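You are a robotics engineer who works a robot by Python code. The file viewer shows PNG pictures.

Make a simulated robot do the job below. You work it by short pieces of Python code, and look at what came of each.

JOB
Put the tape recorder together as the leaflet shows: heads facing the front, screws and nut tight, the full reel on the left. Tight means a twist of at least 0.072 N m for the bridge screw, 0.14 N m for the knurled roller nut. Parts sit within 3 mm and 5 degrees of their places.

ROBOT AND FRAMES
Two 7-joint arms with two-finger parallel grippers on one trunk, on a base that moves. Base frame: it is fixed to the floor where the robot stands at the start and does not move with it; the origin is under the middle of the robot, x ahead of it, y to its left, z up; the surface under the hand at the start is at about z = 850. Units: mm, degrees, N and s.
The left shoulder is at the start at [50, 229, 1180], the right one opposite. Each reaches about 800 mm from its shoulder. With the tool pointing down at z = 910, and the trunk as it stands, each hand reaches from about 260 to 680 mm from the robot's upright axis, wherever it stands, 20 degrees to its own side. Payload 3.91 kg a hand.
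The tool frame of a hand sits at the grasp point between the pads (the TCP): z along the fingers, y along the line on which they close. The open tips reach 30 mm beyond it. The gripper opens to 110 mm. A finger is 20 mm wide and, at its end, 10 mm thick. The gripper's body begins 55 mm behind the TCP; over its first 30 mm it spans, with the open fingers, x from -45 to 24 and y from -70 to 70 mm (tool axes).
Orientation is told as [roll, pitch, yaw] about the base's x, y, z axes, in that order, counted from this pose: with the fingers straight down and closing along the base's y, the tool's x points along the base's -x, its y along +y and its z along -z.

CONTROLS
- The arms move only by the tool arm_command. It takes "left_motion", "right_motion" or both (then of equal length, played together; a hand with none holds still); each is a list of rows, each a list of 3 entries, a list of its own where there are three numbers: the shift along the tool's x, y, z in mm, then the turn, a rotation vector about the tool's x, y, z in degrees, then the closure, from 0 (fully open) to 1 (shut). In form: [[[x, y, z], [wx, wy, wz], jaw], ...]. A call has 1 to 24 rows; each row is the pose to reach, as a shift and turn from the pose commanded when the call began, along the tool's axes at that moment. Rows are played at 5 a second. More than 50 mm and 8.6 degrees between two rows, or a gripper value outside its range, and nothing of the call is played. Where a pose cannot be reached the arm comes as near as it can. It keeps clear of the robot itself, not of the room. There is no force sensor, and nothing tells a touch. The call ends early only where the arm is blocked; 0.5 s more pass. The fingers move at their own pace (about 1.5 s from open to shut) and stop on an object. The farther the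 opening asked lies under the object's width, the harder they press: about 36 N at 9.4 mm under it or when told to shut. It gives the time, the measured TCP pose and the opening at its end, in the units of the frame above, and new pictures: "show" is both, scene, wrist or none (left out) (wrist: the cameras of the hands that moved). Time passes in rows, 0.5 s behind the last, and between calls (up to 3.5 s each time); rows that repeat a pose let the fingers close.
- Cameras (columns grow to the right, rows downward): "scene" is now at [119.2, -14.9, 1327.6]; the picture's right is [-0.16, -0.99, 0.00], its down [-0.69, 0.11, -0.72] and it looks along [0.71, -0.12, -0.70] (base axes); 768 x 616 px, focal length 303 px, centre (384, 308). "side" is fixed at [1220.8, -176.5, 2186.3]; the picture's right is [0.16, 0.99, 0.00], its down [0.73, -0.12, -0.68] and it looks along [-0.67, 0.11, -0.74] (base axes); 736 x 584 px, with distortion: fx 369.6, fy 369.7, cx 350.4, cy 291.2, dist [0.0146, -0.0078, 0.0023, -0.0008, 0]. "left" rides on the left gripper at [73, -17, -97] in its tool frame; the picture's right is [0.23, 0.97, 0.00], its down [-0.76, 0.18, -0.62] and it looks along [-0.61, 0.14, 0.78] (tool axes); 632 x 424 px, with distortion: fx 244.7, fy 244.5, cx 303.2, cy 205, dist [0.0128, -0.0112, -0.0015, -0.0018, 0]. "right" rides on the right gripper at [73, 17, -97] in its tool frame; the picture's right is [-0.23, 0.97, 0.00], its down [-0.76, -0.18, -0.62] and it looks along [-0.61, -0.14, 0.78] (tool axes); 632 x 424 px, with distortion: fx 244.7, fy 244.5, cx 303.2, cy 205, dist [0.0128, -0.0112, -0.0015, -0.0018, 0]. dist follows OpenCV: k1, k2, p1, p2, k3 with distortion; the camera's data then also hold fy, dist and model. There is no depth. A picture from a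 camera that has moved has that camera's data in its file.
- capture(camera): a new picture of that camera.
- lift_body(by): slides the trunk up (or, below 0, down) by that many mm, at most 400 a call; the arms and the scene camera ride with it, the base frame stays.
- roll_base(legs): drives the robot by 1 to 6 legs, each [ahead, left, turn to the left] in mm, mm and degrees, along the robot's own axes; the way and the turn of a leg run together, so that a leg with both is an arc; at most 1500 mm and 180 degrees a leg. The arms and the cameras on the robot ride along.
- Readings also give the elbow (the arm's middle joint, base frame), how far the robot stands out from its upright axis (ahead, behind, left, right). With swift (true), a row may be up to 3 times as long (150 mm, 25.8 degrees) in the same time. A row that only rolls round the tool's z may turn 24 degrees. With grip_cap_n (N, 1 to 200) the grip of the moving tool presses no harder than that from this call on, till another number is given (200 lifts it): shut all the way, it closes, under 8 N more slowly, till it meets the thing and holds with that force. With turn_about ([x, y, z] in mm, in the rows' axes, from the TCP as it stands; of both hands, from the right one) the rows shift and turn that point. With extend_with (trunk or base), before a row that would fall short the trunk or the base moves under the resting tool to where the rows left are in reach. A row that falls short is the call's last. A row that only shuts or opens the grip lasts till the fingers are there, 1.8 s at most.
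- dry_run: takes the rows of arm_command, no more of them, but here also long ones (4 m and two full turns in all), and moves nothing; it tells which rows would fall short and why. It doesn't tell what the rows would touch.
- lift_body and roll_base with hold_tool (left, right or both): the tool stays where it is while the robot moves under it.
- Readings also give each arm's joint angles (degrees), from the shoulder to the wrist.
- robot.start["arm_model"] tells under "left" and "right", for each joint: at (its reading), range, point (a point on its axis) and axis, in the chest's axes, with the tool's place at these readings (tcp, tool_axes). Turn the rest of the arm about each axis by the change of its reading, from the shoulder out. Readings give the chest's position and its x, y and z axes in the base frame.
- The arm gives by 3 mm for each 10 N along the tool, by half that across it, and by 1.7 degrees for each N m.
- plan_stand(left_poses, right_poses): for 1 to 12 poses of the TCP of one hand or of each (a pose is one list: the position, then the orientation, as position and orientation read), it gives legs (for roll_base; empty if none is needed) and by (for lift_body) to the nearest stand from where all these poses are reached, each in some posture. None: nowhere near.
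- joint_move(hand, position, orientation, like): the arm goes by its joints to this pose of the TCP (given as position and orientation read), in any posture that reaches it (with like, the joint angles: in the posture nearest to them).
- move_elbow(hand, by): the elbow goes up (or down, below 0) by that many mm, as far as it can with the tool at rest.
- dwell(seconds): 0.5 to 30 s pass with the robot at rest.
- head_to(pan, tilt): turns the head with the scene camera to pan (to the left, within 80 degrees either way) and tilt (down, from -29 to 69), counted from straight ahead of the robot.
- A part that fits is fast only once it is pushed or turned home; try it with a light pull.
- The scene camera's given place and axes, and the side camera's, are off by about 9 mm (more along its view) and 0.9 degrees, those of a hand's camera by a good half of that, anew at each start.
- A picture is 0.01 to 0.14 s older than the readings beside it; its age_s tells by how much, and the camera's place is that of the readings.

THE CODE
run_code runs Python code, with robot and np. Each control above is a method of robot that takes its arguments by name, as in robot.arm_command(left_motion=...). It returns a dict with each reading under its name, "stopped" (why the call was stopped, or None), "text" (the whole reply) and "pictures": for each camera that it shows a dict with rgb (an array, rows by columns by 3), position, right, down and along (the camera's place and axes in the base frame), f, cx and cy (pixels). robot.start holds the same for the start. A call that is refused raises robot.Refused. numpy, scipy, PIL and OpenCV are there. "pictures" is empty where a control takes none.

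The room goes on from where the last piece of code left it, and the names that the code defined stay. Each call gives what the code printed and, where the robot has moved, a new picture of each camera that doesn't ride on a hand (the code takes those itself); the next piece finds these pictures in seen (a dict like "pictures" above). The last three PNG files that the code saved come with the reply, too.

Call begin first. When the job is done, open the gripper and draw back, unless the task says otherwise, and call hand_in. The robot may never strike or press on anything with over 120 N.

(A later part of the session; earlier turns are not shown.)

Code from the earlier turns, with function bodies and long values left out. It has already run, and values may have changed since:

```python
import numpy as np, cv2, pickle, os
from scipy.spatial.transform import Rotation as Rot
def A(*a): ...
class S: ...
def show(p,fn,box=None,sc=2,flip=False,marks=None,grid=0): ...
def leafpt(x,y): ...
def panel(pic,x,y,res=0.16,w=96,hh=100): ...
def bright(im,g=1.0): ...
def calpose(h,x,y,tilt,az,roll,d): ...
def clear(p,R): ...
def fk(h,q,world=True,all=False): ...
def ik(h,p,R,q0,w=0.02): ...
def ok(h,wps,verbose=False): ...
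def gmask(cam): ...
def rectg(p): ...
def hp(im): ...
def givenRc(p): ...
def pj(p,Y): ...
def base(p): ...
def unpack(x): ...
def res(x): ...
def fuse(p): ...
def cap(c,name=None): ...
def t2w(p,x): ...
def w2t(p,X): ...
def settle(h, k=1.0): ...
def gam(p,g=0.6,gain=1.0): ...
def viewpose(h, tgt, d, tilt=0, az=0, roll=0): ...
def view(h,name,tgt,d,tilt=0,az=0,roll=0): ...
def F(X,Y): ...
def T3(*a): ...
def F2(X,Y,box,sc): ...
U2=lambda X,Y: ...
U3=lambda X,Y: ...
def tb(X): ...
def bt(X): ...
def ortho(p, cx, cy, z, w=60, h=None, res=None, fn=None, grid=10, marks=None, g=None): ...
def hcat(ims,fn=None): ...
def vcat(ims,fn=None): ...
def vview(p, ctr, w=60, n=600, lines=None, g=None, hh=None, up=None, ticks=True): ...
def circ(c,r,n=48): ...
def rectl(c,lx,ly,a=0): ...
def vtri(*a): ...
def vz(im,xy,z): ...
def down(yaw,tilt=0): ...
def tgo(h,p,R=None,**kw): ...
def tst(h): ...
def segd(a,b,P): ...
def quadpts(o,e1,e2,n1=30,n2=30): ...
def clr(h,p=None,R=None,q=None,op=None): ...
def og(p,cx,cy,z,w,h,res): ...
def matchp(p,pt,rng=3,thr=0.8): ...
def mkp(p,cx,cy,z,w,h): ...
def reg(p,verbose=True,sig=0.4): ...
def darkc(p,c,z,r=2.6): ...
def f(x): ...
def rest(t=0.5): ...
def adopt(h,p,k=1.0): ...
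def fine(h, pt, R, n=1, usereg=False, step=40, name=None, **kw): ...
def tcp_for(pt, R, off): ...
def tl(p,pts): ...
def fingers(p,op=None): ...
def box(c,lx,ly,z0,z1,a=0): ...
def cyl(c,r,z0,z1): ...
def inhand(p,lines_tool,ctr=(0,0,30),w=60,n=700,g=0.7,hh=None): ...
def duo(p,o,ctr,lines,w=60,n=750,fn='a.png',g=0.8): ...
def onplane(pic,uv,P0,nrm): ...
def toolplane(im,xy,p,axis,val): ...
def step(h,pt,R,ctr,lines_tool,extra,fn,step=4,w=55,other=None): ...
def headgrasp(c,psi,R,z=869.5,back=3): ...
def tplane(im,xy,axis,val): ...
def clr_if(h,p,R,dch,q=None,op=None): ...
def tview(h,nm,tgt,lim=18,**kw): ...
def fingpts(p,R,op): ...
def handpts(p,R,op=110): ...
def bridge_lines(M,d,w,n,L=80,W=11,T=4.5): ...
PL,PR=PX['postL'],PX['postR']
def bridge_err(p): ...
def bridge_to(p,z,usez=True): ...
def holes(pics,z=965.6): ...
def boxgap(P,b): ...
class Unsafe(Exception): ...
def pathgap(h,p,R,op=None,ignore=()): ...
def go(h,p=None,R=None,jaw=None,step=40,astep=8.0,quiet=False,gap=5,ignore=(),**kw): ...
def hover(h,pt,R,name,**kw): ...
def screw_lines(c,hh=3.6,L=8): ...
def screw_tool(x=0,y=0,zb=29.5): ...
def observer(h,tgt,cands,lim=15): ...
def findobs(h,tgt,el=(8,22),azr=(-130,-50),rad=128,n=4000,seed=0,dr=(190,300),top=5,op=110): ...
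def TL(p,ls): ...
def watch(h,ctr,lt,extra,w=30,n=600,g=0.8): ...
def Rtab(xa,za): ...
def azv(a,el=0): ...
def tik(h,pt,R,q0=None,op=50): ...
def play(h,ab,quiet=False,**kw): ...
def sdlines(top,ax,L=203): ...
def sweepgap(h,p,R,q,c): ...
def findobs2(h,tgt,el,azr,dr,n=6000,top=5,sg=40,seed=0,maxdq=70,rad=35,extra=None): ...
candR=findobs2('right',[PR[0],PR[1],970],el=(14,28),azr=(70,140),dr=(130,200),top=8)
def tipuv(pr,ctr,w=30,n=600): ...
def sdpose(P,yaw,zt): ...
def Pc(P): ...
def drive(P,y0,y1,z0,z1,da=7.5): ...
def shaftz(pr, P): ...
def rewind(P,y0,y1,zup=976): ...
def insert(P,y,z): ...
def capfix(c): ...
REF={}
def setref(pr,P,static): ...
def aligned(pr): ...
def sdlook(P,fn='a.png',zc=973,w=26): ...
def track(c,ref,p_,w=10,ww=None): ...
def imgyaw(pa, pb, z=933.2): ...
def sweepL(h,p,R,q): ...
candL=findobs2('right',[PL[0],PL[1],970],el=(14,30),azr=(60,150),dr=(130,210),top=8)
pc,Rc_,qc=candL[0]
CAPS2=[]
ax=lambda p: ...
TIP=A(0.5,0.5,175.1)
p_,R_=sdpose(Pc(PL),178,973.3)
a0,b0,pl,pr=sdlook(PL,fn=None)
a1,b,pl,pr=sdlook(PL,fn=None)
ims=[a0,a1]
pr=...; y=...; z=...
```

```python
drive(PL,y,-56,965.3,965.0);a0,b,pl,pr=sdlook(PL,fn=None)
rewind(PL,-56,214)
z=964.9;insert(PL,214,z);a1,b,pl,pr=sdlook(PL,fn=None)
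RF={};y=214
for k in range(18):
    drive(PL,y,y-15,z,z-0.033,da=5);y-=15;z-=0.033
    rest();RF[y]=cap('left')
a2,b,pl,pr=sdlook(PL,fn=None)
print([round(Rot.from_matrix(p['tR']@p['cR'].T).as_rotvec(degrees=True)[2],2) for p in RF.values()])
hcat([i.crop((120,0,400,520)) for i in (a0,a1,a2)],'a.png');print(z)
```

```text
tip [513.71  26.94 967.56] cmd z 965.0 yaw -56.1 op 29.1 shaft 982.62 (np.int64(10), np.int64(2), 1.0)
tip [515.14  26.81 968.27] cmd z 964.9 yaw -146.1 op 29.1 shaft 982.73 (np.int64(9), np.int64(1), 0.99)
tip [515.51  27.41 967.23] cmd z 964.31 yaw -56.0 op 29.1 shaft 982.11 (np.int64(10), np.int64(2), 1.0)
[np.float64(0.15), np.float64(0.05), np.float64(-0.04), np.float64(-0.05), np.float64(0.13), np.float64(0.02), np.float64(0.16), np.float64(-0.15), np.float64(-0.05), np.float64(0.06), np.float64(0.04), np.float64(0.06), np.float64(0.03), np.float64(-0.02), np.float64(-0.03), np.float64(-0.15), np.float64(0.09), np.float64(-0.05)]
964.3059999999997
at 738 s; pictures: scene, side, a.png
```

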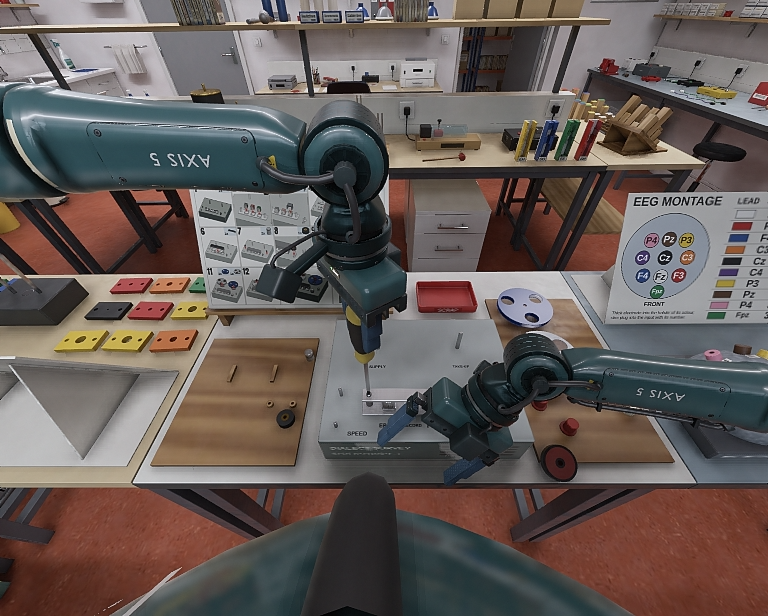

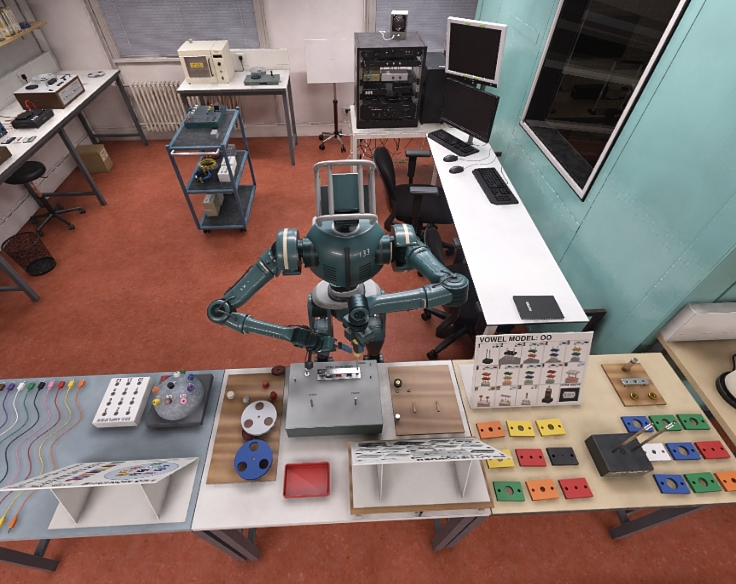

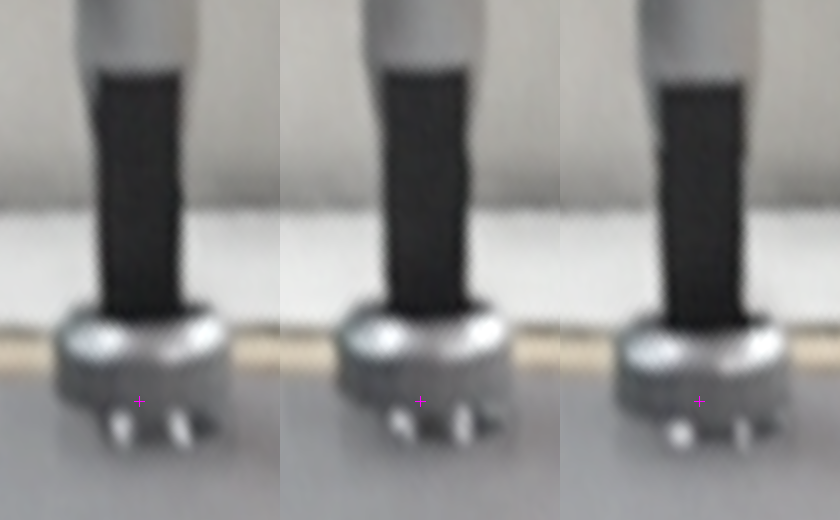

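```python
def lag(pa,pb):
    try: return imgyaw(pa,pb)
    except Exception as e: return (np.nan,0,0)
def stroke(P,z,thr=0.33):
    rewind(P,-56,214);insert(P,214,z);a1,b,pl,pr=sdlook(P,fn=None);y=214;out=[];done=False
    for k in range(18):
        drive(P,y,y-15,z,z-0.033,da=5);y-=15;z-=0.033
        rest();p=cap('left');l=lag(RF[y],p);e=Rot.from_matrix(p['tR']@p['cR'].T).as_rotvec(degrees=True)[2]
        out.append((y,l[0],l[1],round(float(e),2),S.op['left']))
        if l[0]>thr or e>0.5 or S.op['left']>29.6: done=True;break
    a2,b,pl,pr=sdlook(P,fn=None);print(out)
    return y,z,done,[a1,a2]
ims=[]
for s_ in range(2):
    y,z,done,im=stroke(PL,z);ims+=im
    if done: break
print(y,z,done)
hcat([i.crop((120,0,400,520)) for i in ims],'a.png')
```

```text
tip [514.73  27.23 967.25] cmd z 964.31 yaw -146.0 op 29.1 shaft 982.21 (np.int64(5), np.int64(1), 0.99)
tip [514.17  27.67 966.74] cmd z 963.71 yaw -56.3 op 29.1 shaft 981.47 (np.int64(8), np.int64(1), 1.0)
[(199, -0.083, 0.97, 0.04, 29.1), (184, 0.088, 0.95, 0.21, 29.1), (169, 0.303, 0.92, 0.27, 29.1), (154, -0.118, 0.96, -0.18, 29.1), (139, -0.146, 0.97, 0.04, 29.1), (124, 0.114, 0.96, 0.1, 29.1), (109, -0.142, 0.93, -0.02, 29.1), (94, 0.194, 0.97, -0.02, 29.1), (79, -0.042, 0.97, -0.02, 29.1), (64, -0.125, 0.98, -0.15, 29.1), (49, -0.394, 0.97, -0.34, 29.1), (34, -0.16, 0.97, -0.11, 29.1), (19, 0.226, 0.97, 0.25, 29.1), (4, -0.037, 0.97, -0.05, 29.1), (-11, -0.31, 0.97, -0.25, 29.1), (-26, -0.045, 0.98, -0.1, 29.1), (-41, -0.127, 0.96, -0.18, 29.1), (-56, -0.19, 0.97, -0.26, 29.1)]
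tip [515.05  26.93 966.88] cmd z 963.71 yaw -146.0 op 29.1 shaft 981.58 (np.int64(5), np.int64(1), 0.99)
tip [514.63  28.12 966.81] cmd z 963.12 yaw -56.0 op 29.1 shaft 980.91 (np.int64(5), np.int64(1), 1.0)
[(199, -0.294, 0.96, -0.15, 29.1), (184, -0.313, 0.97, -0.19, 29.1), (169, 0.089, 0.85, 0.12, 29.1), (154, 0.015, 0.95, 0.04, 29.1), (139, -0.261, 0.97, -0.06, 29.1), (124, -0.058, 0.93, -0.13, 29.1), (109, 0.031, 0.92, 0.06, 29.1), (94, 0.163, 0.96, -0.01, 29.1), (79, -0.282, 0.97, -0.29, 29.1), (64, -0.212, 0.97, -0.18, 29.1), (49, 0.007, 0.97, 0.08, 29.1), (34, -0.147, 0.96, -0.05, 29.1), (19, -0.012, 0.97, 0.05, 29.1), (4, -0.057, 0.95, 0.1, 29.1), (-11, -0.045, 0.95, 0.07, 29.1), (-26, -0.152, 0.95, -0.07, 29.1), (-41, 0.001, 0.93, 0.28, 29.1), (-56, -0.14, 0.94, -0.09, 29.1)]
-56 963.1179999999991 False
at 813 s; pictures: scene, side, a.png
```

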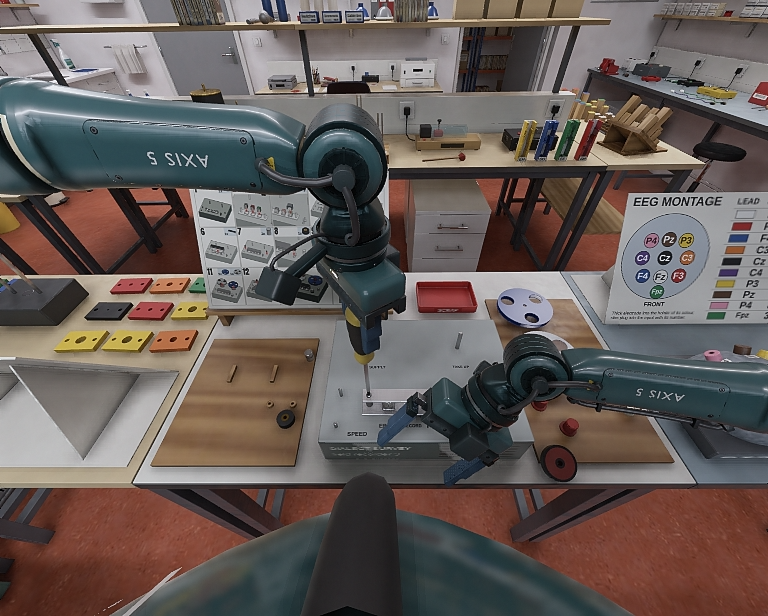

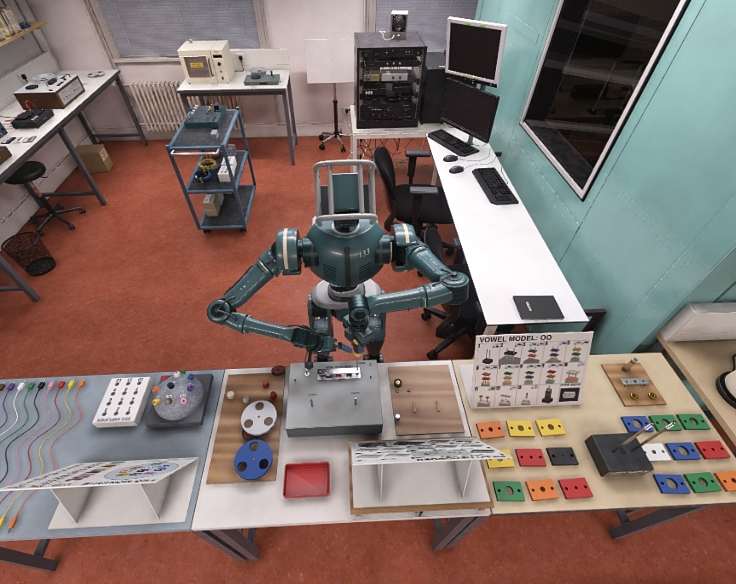

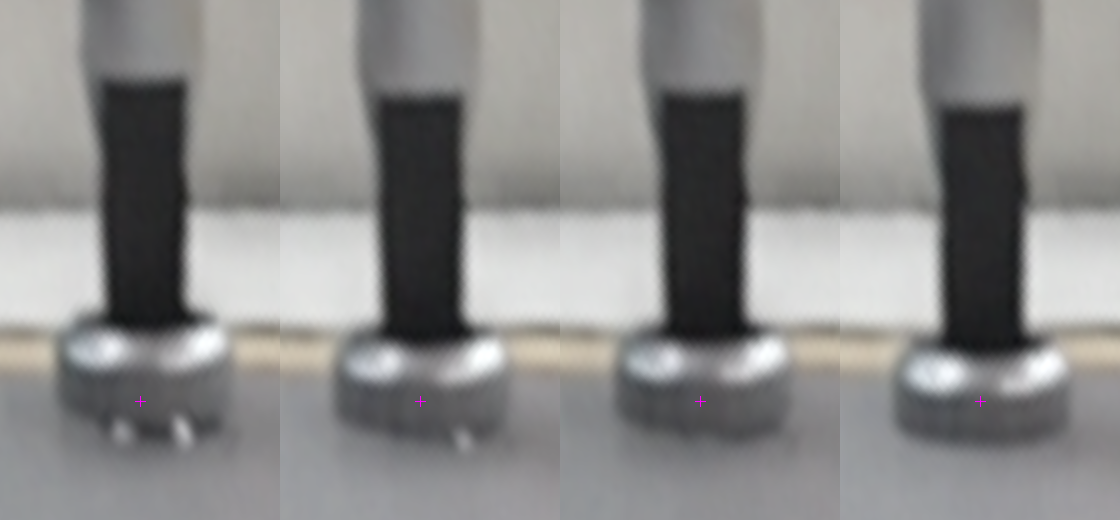

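```python
HIST=[]
def stroke(P,z,thr=0.42):
    rewind(P,-56,214);insert(P,214,z);a1,b,pl,pr=sdlook(P,fn=None);y=214;out=[];done=False
    for k in range(18):
        drive(P,y,y-15,z,z-0.033,da=5);y-=15;z-=0.033
        rest();p=cap('left');pr,sh=aligned(cap('right'));HIST.append((y,p,pr));l=lag(RF[y],p);e=Rot.from_matrix(p['tR']@p['cR'].T).as_rotvec(degrees=True)[2]
        out.append((y,l[0],round(float(e),2),S.op['left'],float(shaftz(pr,P))))
        if (l[0]+e)/2>thr or S.op['left']>29.3: done=True;break
    a2,b,pl,pr=sdlook(P,fn=None)
    for o_ in out: print(o_)
    return y,z,done,[a1,a2]
y,z,done,ims=stroke(PL,z)
print(y,z,done)
hcat([i.crop((120,0,400,520)) for i in ims],'a.png')
```

```text
tip [514.58  27.37 966.19] cmd z 963.12 yaw -146.1 op 29.1 shaft 980.99 (np.int64(3), np.int64(1), 0.99)
tip [515.79  27.92 965.83] cmd z 962.52 yaw -55.7 op 29.1 shaft 980.6 (np.int64(6), np.int64(1), 1.0)
(199, -0.177, 0.0, 29.1, 980.97)
(184, -0.095, 0.13, 29.1, 980.94)
(169, -0.157, -0.04, 29.1, 980.85)
(154, -0.12, -0.12, 29.1, 980.83)
(139, -0.104, 0.1, 29.1, 980.82)
(124, -0.168, -0.18, 29.1, 980.75)
(109, -0.125, -0.08, 29.1, 980.75)
(94, 0.128, -0.07, 29.1, 980.7)
(79, 0.132, 0.03, 29.1, 980.68)
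(64, -0.084, -0.05, 29.1, 980.66)
(49, -0.312, -0.27, 29.1, 980.71)
(34, -0.154, -0.13, 29.1, 980.66)
(19, -0.06, -0.09, 29.1, 980.75)
(4, -0.207, -0.05, 29.1, 980.74)
(-11, -0.306, -0.22, 29.1, 980.68)
(-26, -0.152, -0.07, 29.1, 980.69)
(-41, -0.093, 0.17, 29.1, 980.67)
(-56, 0.174, 0.29, 29.1, 980.62)
-56 962.5239999999989 False
at 852 s; pictures: scene, side, a.png
```

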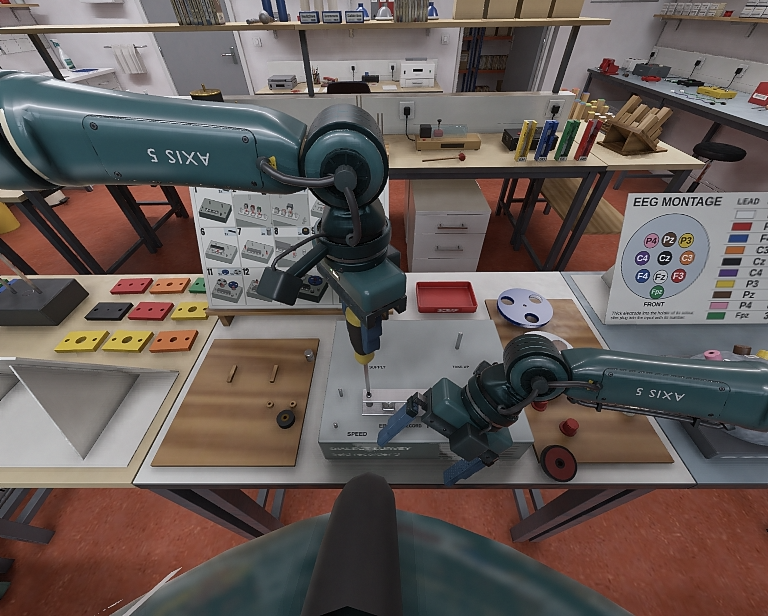

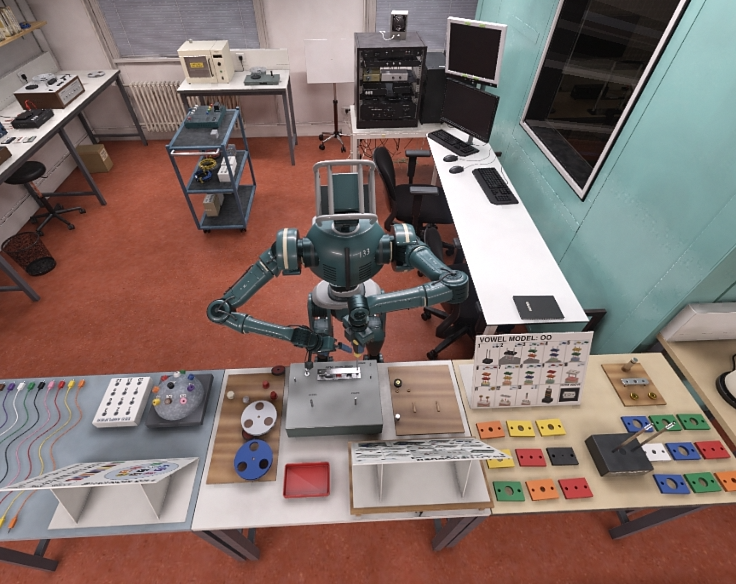

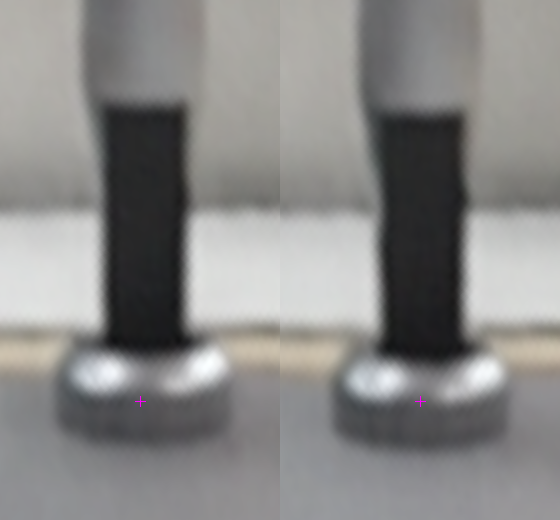

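```python
def tighten(P,z,y=214,n=14,da=4,thr=0.45):
    out=[]
    for k in range(n):
        drive(P,y,y-da,z,z,da=2);y-=da
        rest();p=cap('left');pr,sh=aligned(cap('right'));HIST.append((y,p,pr))
        e=Rot.from_matrix(p['tR']@p['cR'].T).as_rotvec(degrees=True)[2]
        out.append((y,round(float(e),2),S.op['left'],float(shaftz(pr,P))));print(out[-1])
        if (len(out)>=3 and np.mean([o_[1] for o_ in out[-3:]])>thr) or e>0.85 or S.op['left']>29.4: break
    return y
rewind(PL,-56,214);z=962.5;insert(PL,214,z);a1,b,pl0,pr=sdlook(PL,fn=None)
y=tighten(PL,z)
a2,b,pl,pr=sdlook(PL,fn=None)
hcat([i.crop((120,0,400,520)) for i in (a1,a2)]+[vview(q_,tl(q_,[0,0,40]),w=70,hh=120,n=300,up=tb(q_['tR']@A(-1,0,0))) for q_ in(pl0,pl)],'a.png')
```

```text
tip [514.43  28.48 968.59] cmd z 962.5 yaw -146.2 op 29.1 shaft 984.05 (np.int64(12), np.int64(1), 0.99)
(210, -0.03, 29.1, 981.55)
(206, 0.0, 29.1, 981.74)
(202, 0.04, 29.1, 981.75)
(198, -0.27, 29.1, 981.74)
(194, -0.12, 29.1, 981.66)
(190, 0.18, 29.1, 981.71)
(186, 0.09, 29.1, 981.73)
(182, -0.11, 29.1, 981.61)
(178, -0.03, 29.1, 981.63)
(174, -0.24, 29.1, 981.59)
(170, 0.2, 29.1, 981.56)
(166, -0.08, 29.1, 981.63)
(162, -0.15, 29.1, 981.65)
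(158, 0.28, 29.1, 981.67)
tip [514.35  26.35 967.27] cmd z 962.5 yaw 158.3 op 29.1 shaft 981.65 (np.int64(8), np.int64(2), 0.99)
at 881 s; pictures: scene, side, a.png
```

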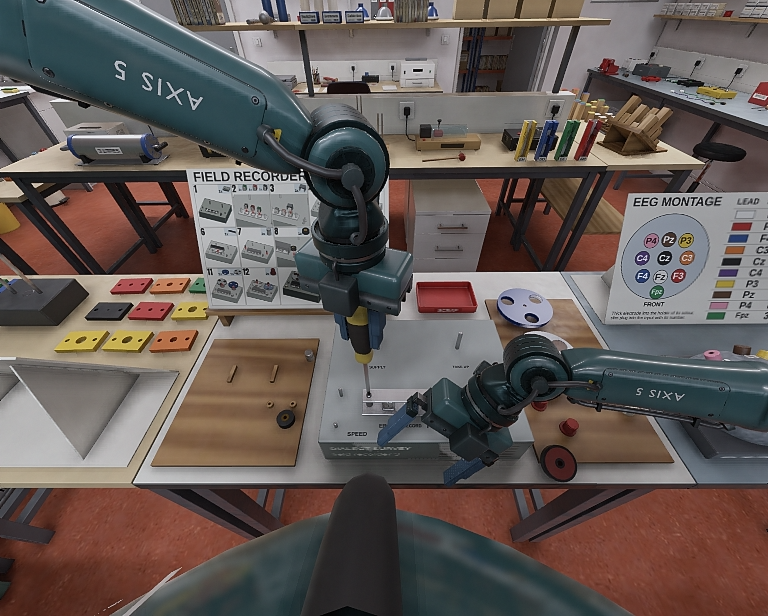

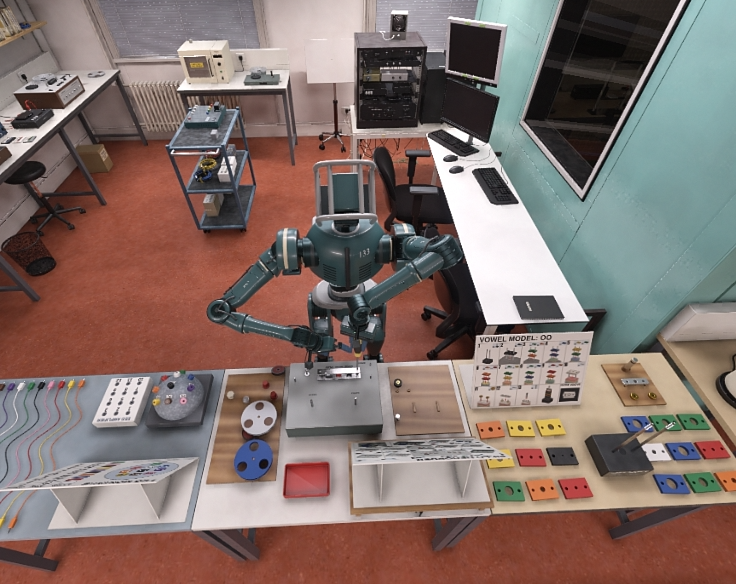

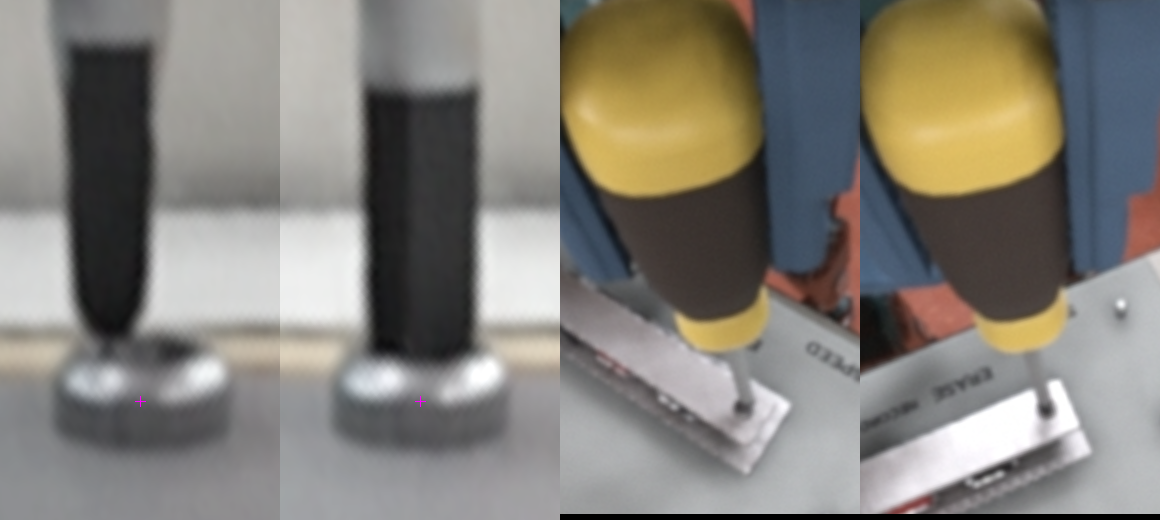

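```python
y=tighten(PL,z,y=y,n=16)
a2,b,pl,pr=sdlook(PL,fn=None)
hcat([i.crop((120,0,400,520)) for i in (a2,)]+[vview(q_,tl(q_,[0,0,40]),w=70,hh=120,n=300,up=tb(q_['tR']@A(-1,0,0))) for q_ in(pl0,pl)],'a.png')
```

```text
(154, -0.0, 29.1, 981.63)
(150, -0.13, 29.1, 981.7)
(146, 0.17, 29.1, 981.64)
(142, -0.08, 29.1, 981.56)
(138, -0.06, 29.1, 981.29)
(134, -0.19, 29.1, 980.55)
(130, 0.2, 29.1, 980.58)
(126, -0.03, 29.1, 980.59)
(122, 0.18, 29.1, 980.59)
(118, -0.04, 29.1, 980.6)
(114, -0.19, 29.1, 980.66)
(110, 0.06, 29.1, 980.68)
(106, 0.06, 29.1, 980.67)
(102, 0.05, 29.1, 980.64)
(98, 0.05, 29.1, 980.68)
(94, -0.0, 29.2, 980.69)
tip [513.5   27.4  965.76] cmd z 962.5 yaw 94.0 op 29.2 shaft 980.69 (np.int64(3), np.int64(1), 0.99)
at 902 s; pictures: scene, side, a.png
```

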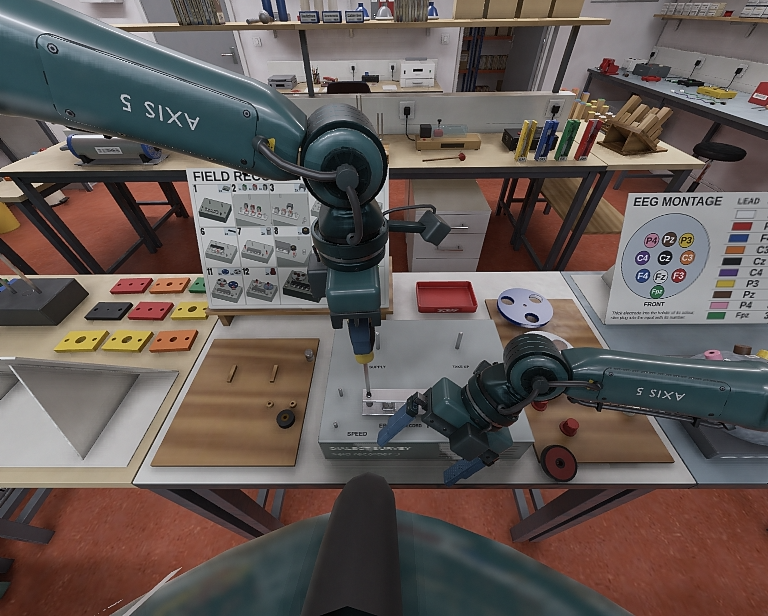

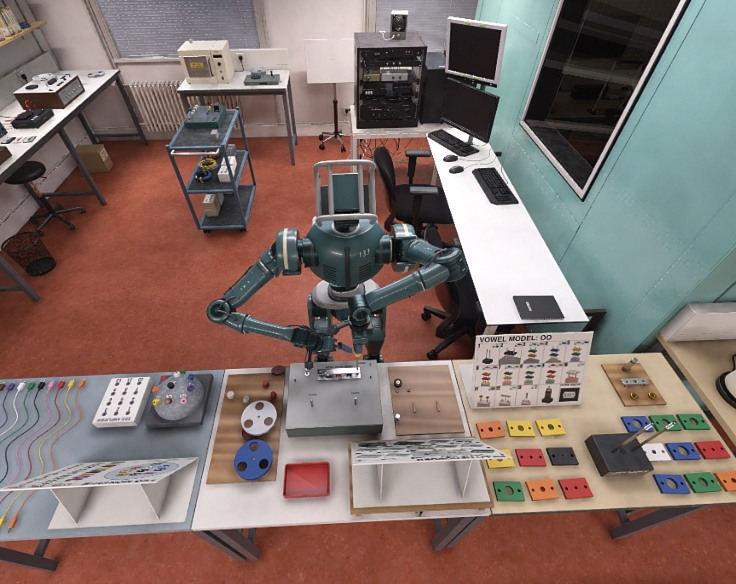

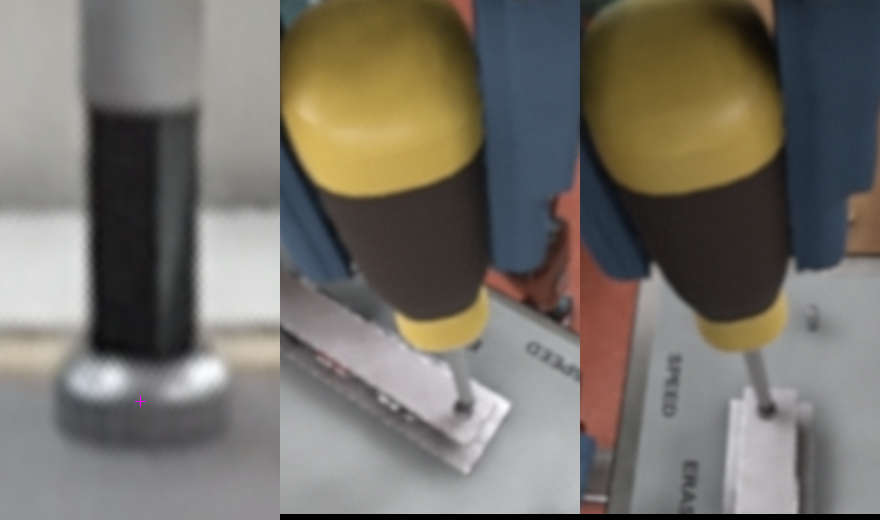

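```python
n0=len(HIST)
y=tighten(PL,z,y=y,n=12,da=5)
a2,b,pl,pr=sdlook(PL,fn=None)
hcat([vview(h_[2],[PL[0],PL[1],974],w=11,hh=26,n=200,g=0.55) for h_ in HIST[n0::2]]+[vview(pr,[PL[0],PL[1],974],w=11,hh=26,n=200,g=0.55)],'a.png')
hcat([vview(q_,tl(q_,[0,0,40]),w=70,hh=120,n=400,up=tb(q_['tR']@A(-1,0,0))) for q_ in(pl0,pl)],'b.png')
```

```text
(89, -0.16, 29.2, 980.75)
(84, -0.39, 29.2, 980.66)
(79, -0.36, 29.2, 980.67)
(74, -0.28, 29.2, 980.69)
(69, -0.37, 29.2, 980.67)
(64, -0.36, 29.2, 980.68)
(59, -0.16, 29.2, 980.74)
(54, 0.29, 29.6, 980.65)
tip [512.27  27.83 965.48] cmd z 962.5 yaw 54.3 op 29.6 shaft 980.64 (np.int64(5), np.int64(1), 1.0)
at 914 s; pictures: scene, side, a.png, b.png
```

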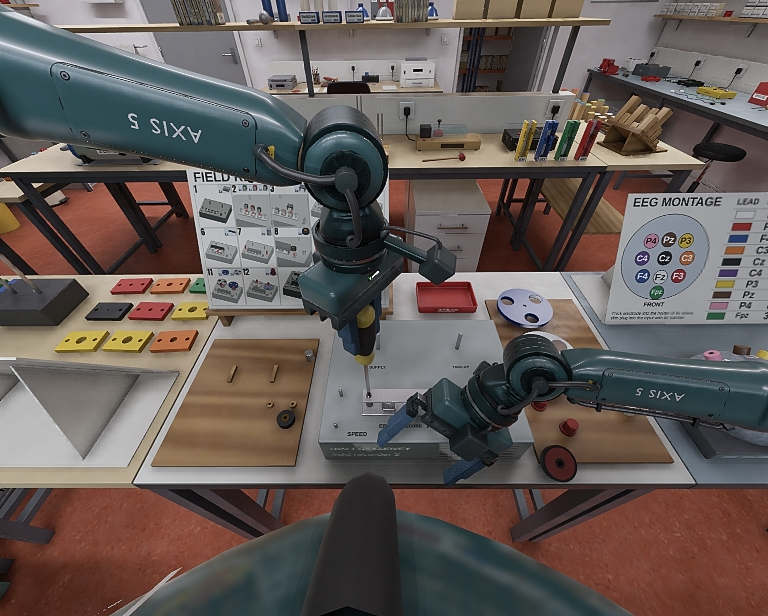

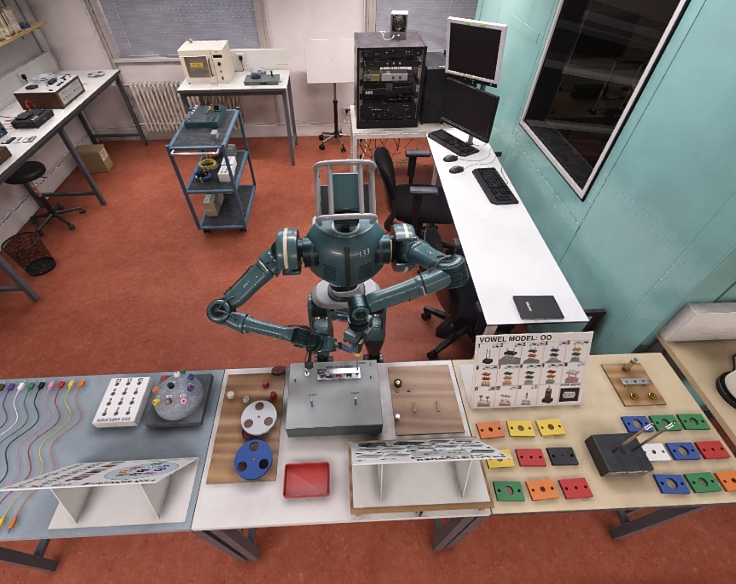

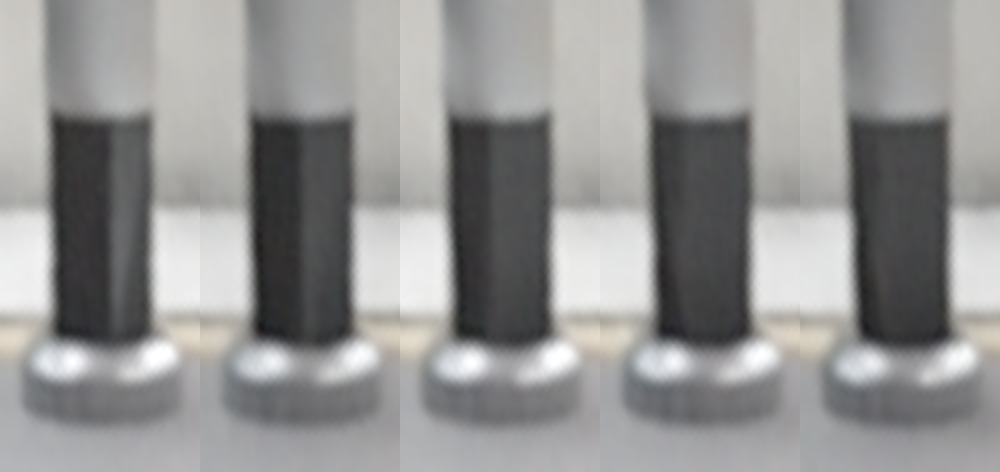

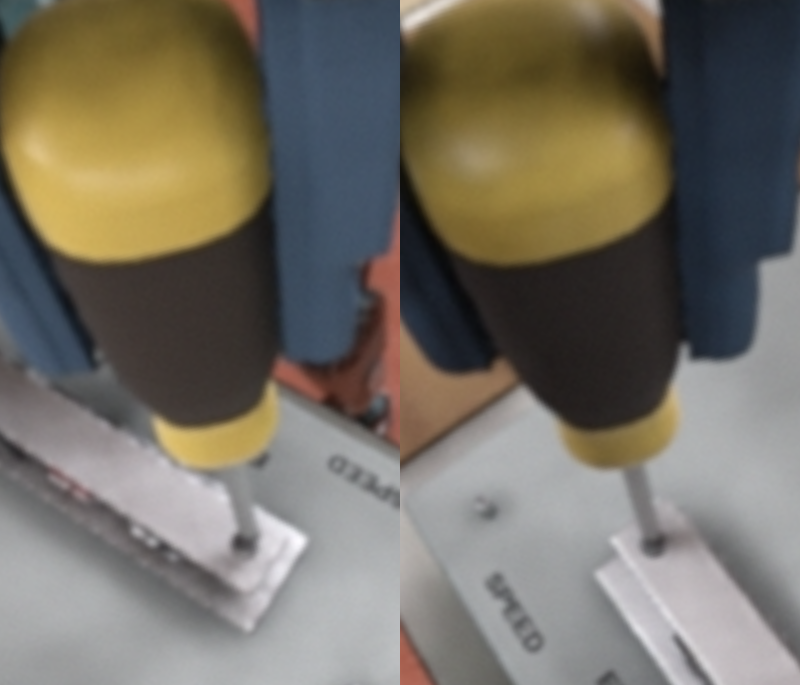

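```python
y=tighten(PL,z,y=y,n=1,da=4)
prA=HIST[-1][2];prB=HIST[-2][2];prC=HIST[-3][2]
for k in range(3):
    drive(PL,y,y+3,z,z,da=2);y+=3;rest();p=cap('left');print(y,round(Rot.from_matrix(p['tR']@p['cR'].T).as_rotvec(degrees=True)[2],2),S.op['left'])
hcat([vview(p_,[PL[0],PL[1],974],w=11,hh=26,n=250,g=0.5) for p_ in(prC,prB,prA)],'a.png')
```

```text
(50, 0.41, 30.9, 980.59)
53 -0.86 30.9
56 -0.47 30.8
59 -0.42 30.8
at 920 s; pictures: scene, side, a.png
```

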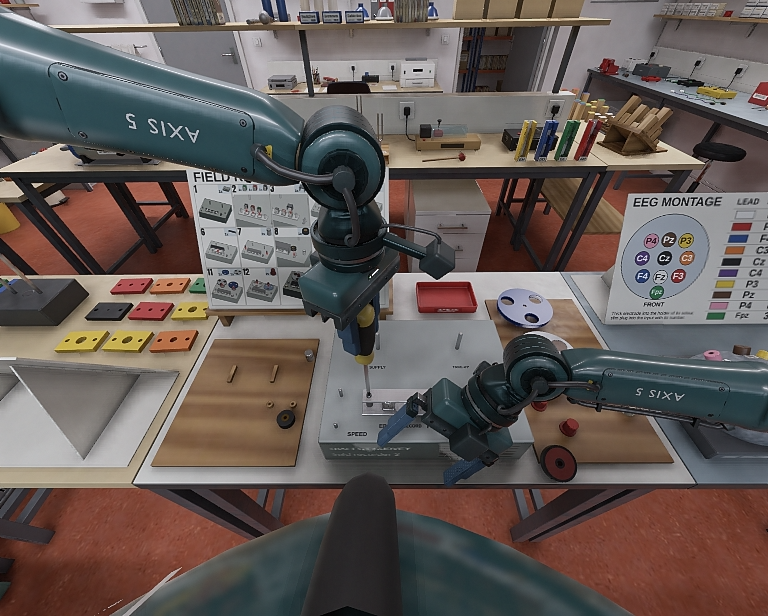

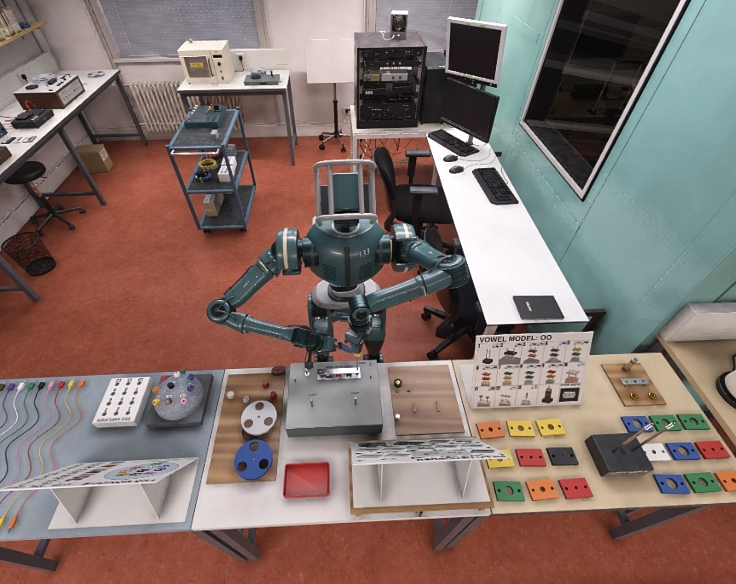

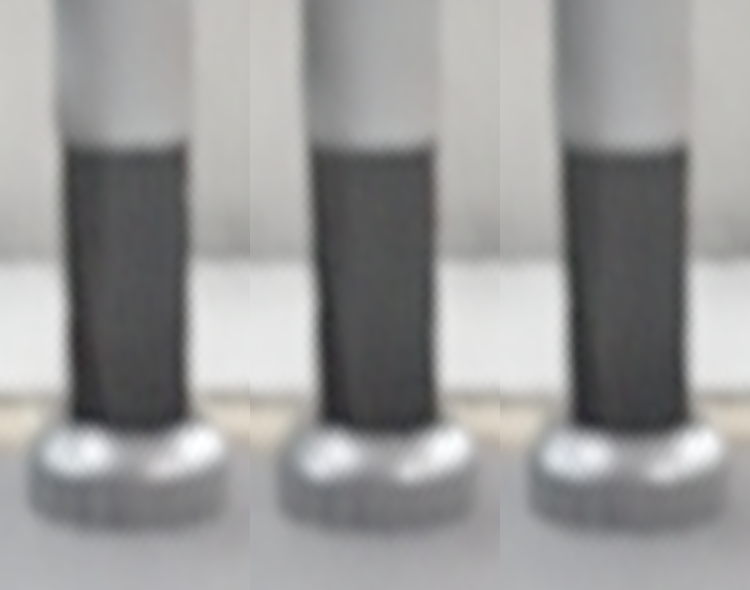

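```python
op0=S.op['left']
for k in range(8):
    drive(PL,y,y-2.5,z,z,da=1.3);y-=2.5;rest();p=cap('left');pr,sh=aligned(cap('right'))
    print(y,round(Rot.from_matrix(p['tR']@p['cR'].T).as_rotvec(degrees=True)[2],2),S.op['left'],shaftz(pr,PL))
    if S.op['left']>op0+0.45: break
p_,R_=sdpose(Pc(PL),y,978);go('left',p_,R_,step=2,gap=None,quiet=True)
a,b,pl,pr=sdlook(PL)
```

```text
56.5 -0.59 30.8 980.64
54.0 -0.42 30.8 980.58
51.5 -0.07 30.8 980.57
49.0 0.76 31.0 980.66
46.5 0.61 31.5 980.66
tip [511.55  27.35 979.97] cmd z 978.0 yaw 46.6 op 31.7 shaft 977.57 (np.int64(4), np.int64(1), 1.0)
at 930 s; pictures: scene, side, a.png
```

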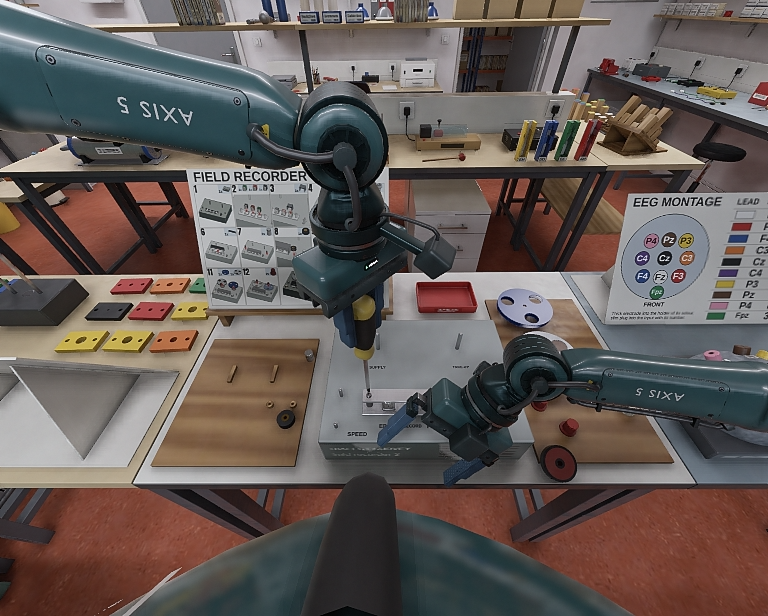

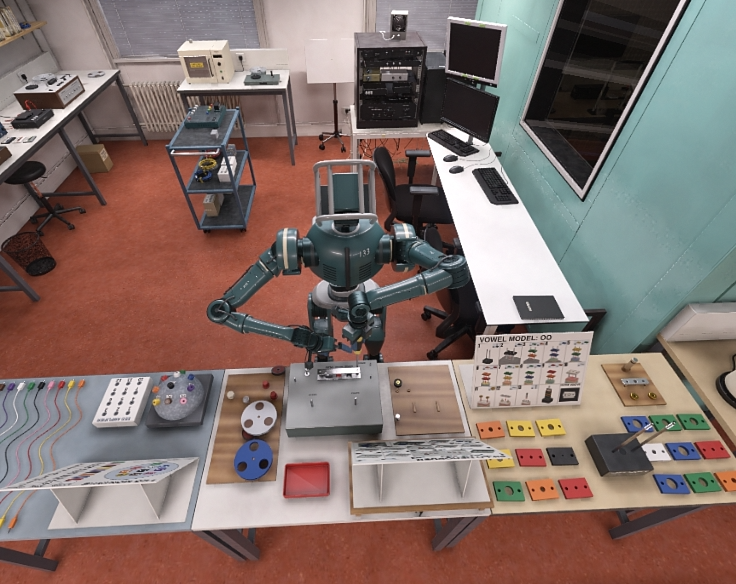

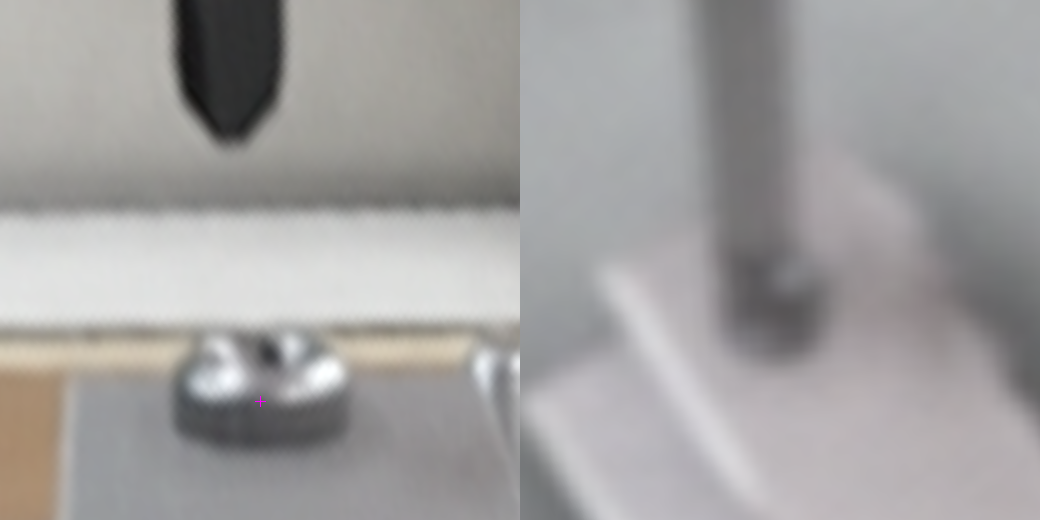

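```python
p_,R_=sdpose(Pc(PL),y,1000);go('left',p_,R_,step=10,gap=None,quiet=True)
pc,Rc_,qc=candR[1]
go('right',S.cp['right']+bt([-10,-60,55]),quiet=True,step=25)
go('right',pc+bt([-20,0,50]),Rc_,quiet=True,step=30);go('right',pc,Rc_,step=20,quiet=True);tst('right')
OFF=A(0,0)
p_,R_=sdpose(Pc(PR),34,1000);go('left',p_,R_,step=25,quiet=True)
rest();settle('left')
CAPS3=[]
for yaw in(34,124,214):
    p_,R_=sdpose(Pc(PR),yaw,976);go('left',p_,R_,quiet=True,step=10,gap=3);rest()
    pl=cap('left');pr=cap('right');CAPS3.append((yaw,pl,pr));print(yaw,tl(pl,TIP),np.round(S.q['left'],1))
for c in CAPS3[1:]: c[2]['tp'],c[2]['tR']=CAPS3[0][2]['tp'],CAPS3[0][2]['tR']
hcat([vview(c[2],[PR[0],PR[1],974],w=20,hh=32,n=400,lines=ax(c[1]),g=0.7) for c in CAPS3],'a.png')
hcat([vview(c[1],tl(c[1],[0,0,174]),w=40,hh=50,n=400,lines=[circ([PR[0],PR[1],968],4.5)]+ax(c[1]),g=1.0) for c in CAPS3],'b.png')
```

```text
right table p [ 496.52 -239.87  980.8 ] aim [ 498.64 -240.43  980.83] yaw -148.9 rp [-35.3 -19.5] op 110.0 q [ 64  58 -82  96 -68  91  10] elb [ 357. -480. 1202.]
34 [ 516.   -113.13  975.61] [ 112.9   -6.7 -102.4   83.7  -65.3   78.6  -61.2]
124 [ 517.02 -113.79  976.33] [ 123.9   -9.8 -113.7   83.9  -50.7   68.7   22.1]
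214 [ 516.57 -114.04  976.76] [ 130.1  -13.  -120.2   84.1  -41.    63.5  107. ]
at 945 s; pictures: scene, side, a.png, b.png
```

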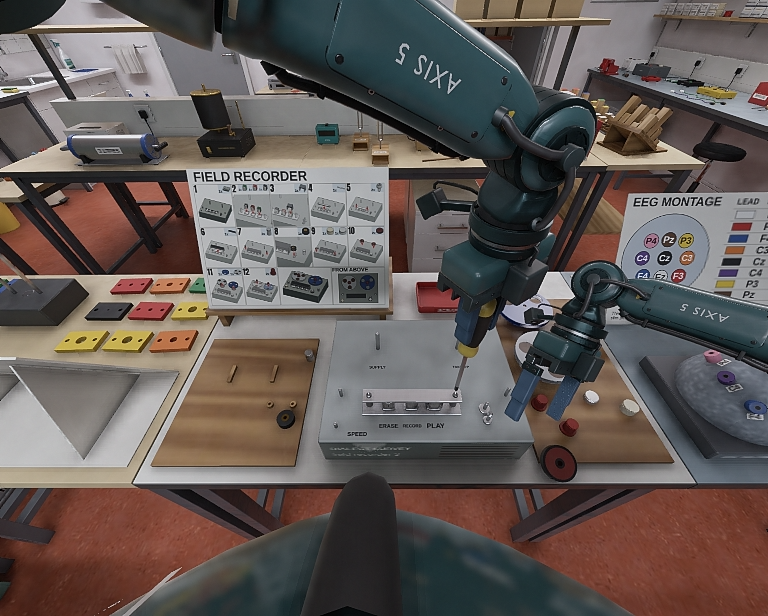

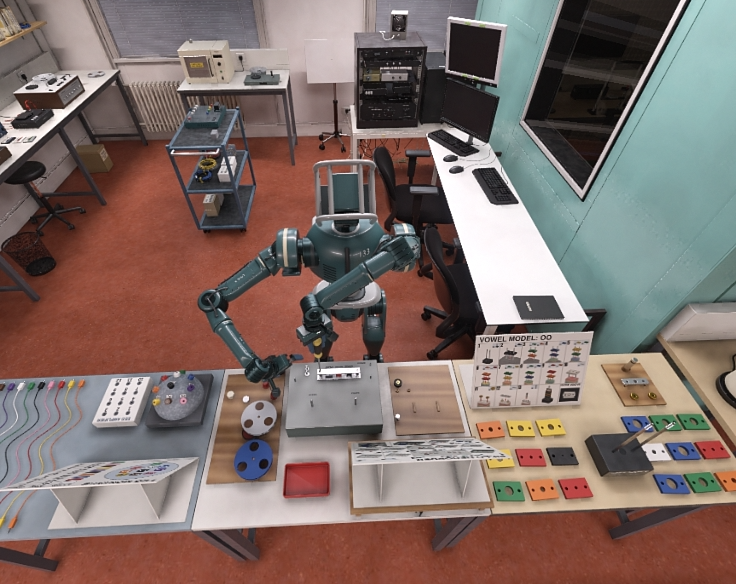

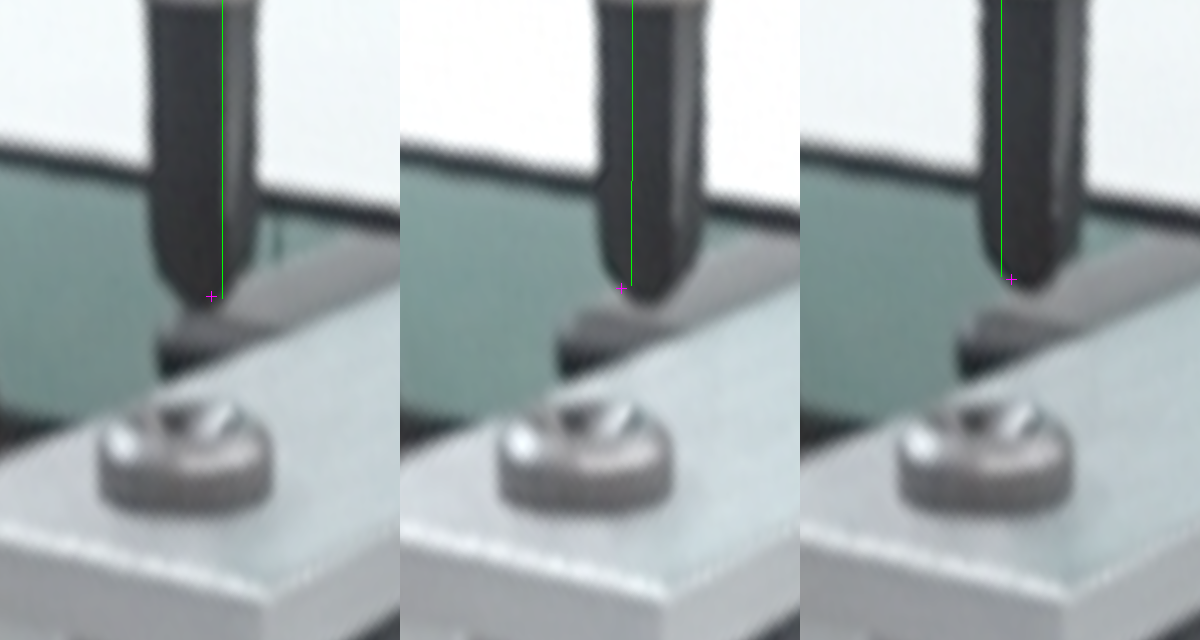

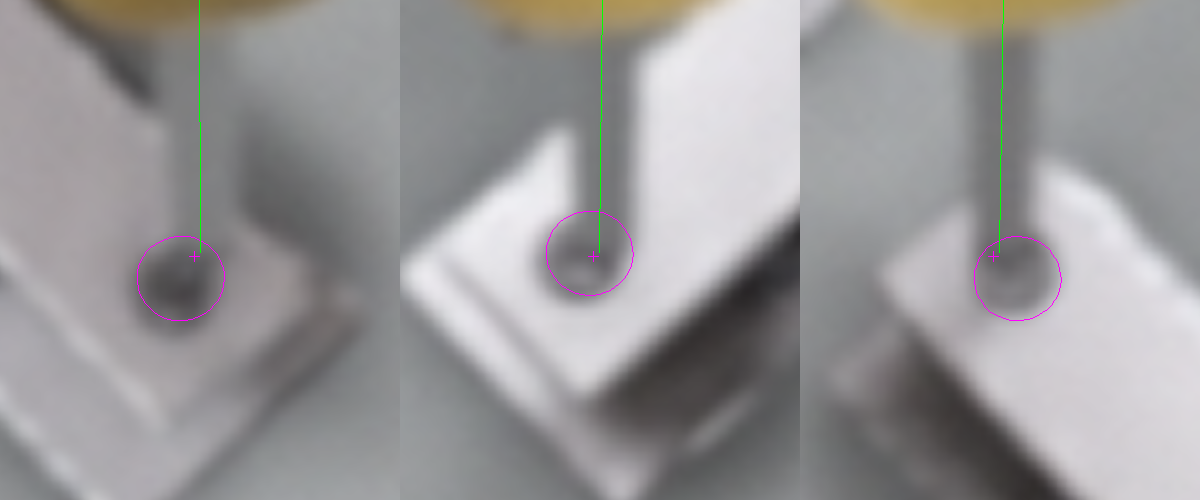

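```python
TIP=A(1.2,-0.6,175.1);OFF=A(-2.3,0.8)
setref(CAPS3[0][2],PR,A(525.9,-122.4,963.5))
p_,R_=sdpose(Pc(PR),209,970.5);go('left',p_,R_,step=2,gap=None,quiet=True)
a,b,pl,pr=sdlook(PR)
```

```text
tip [ 514.23 -112.09  970.02] cmd z 970.5 yaw -151.0 op 31.7 shaft 985.05 (np.int64(0), np.int64(3), 0.98)
at 946 s; pictures: scene, side, a.png
```

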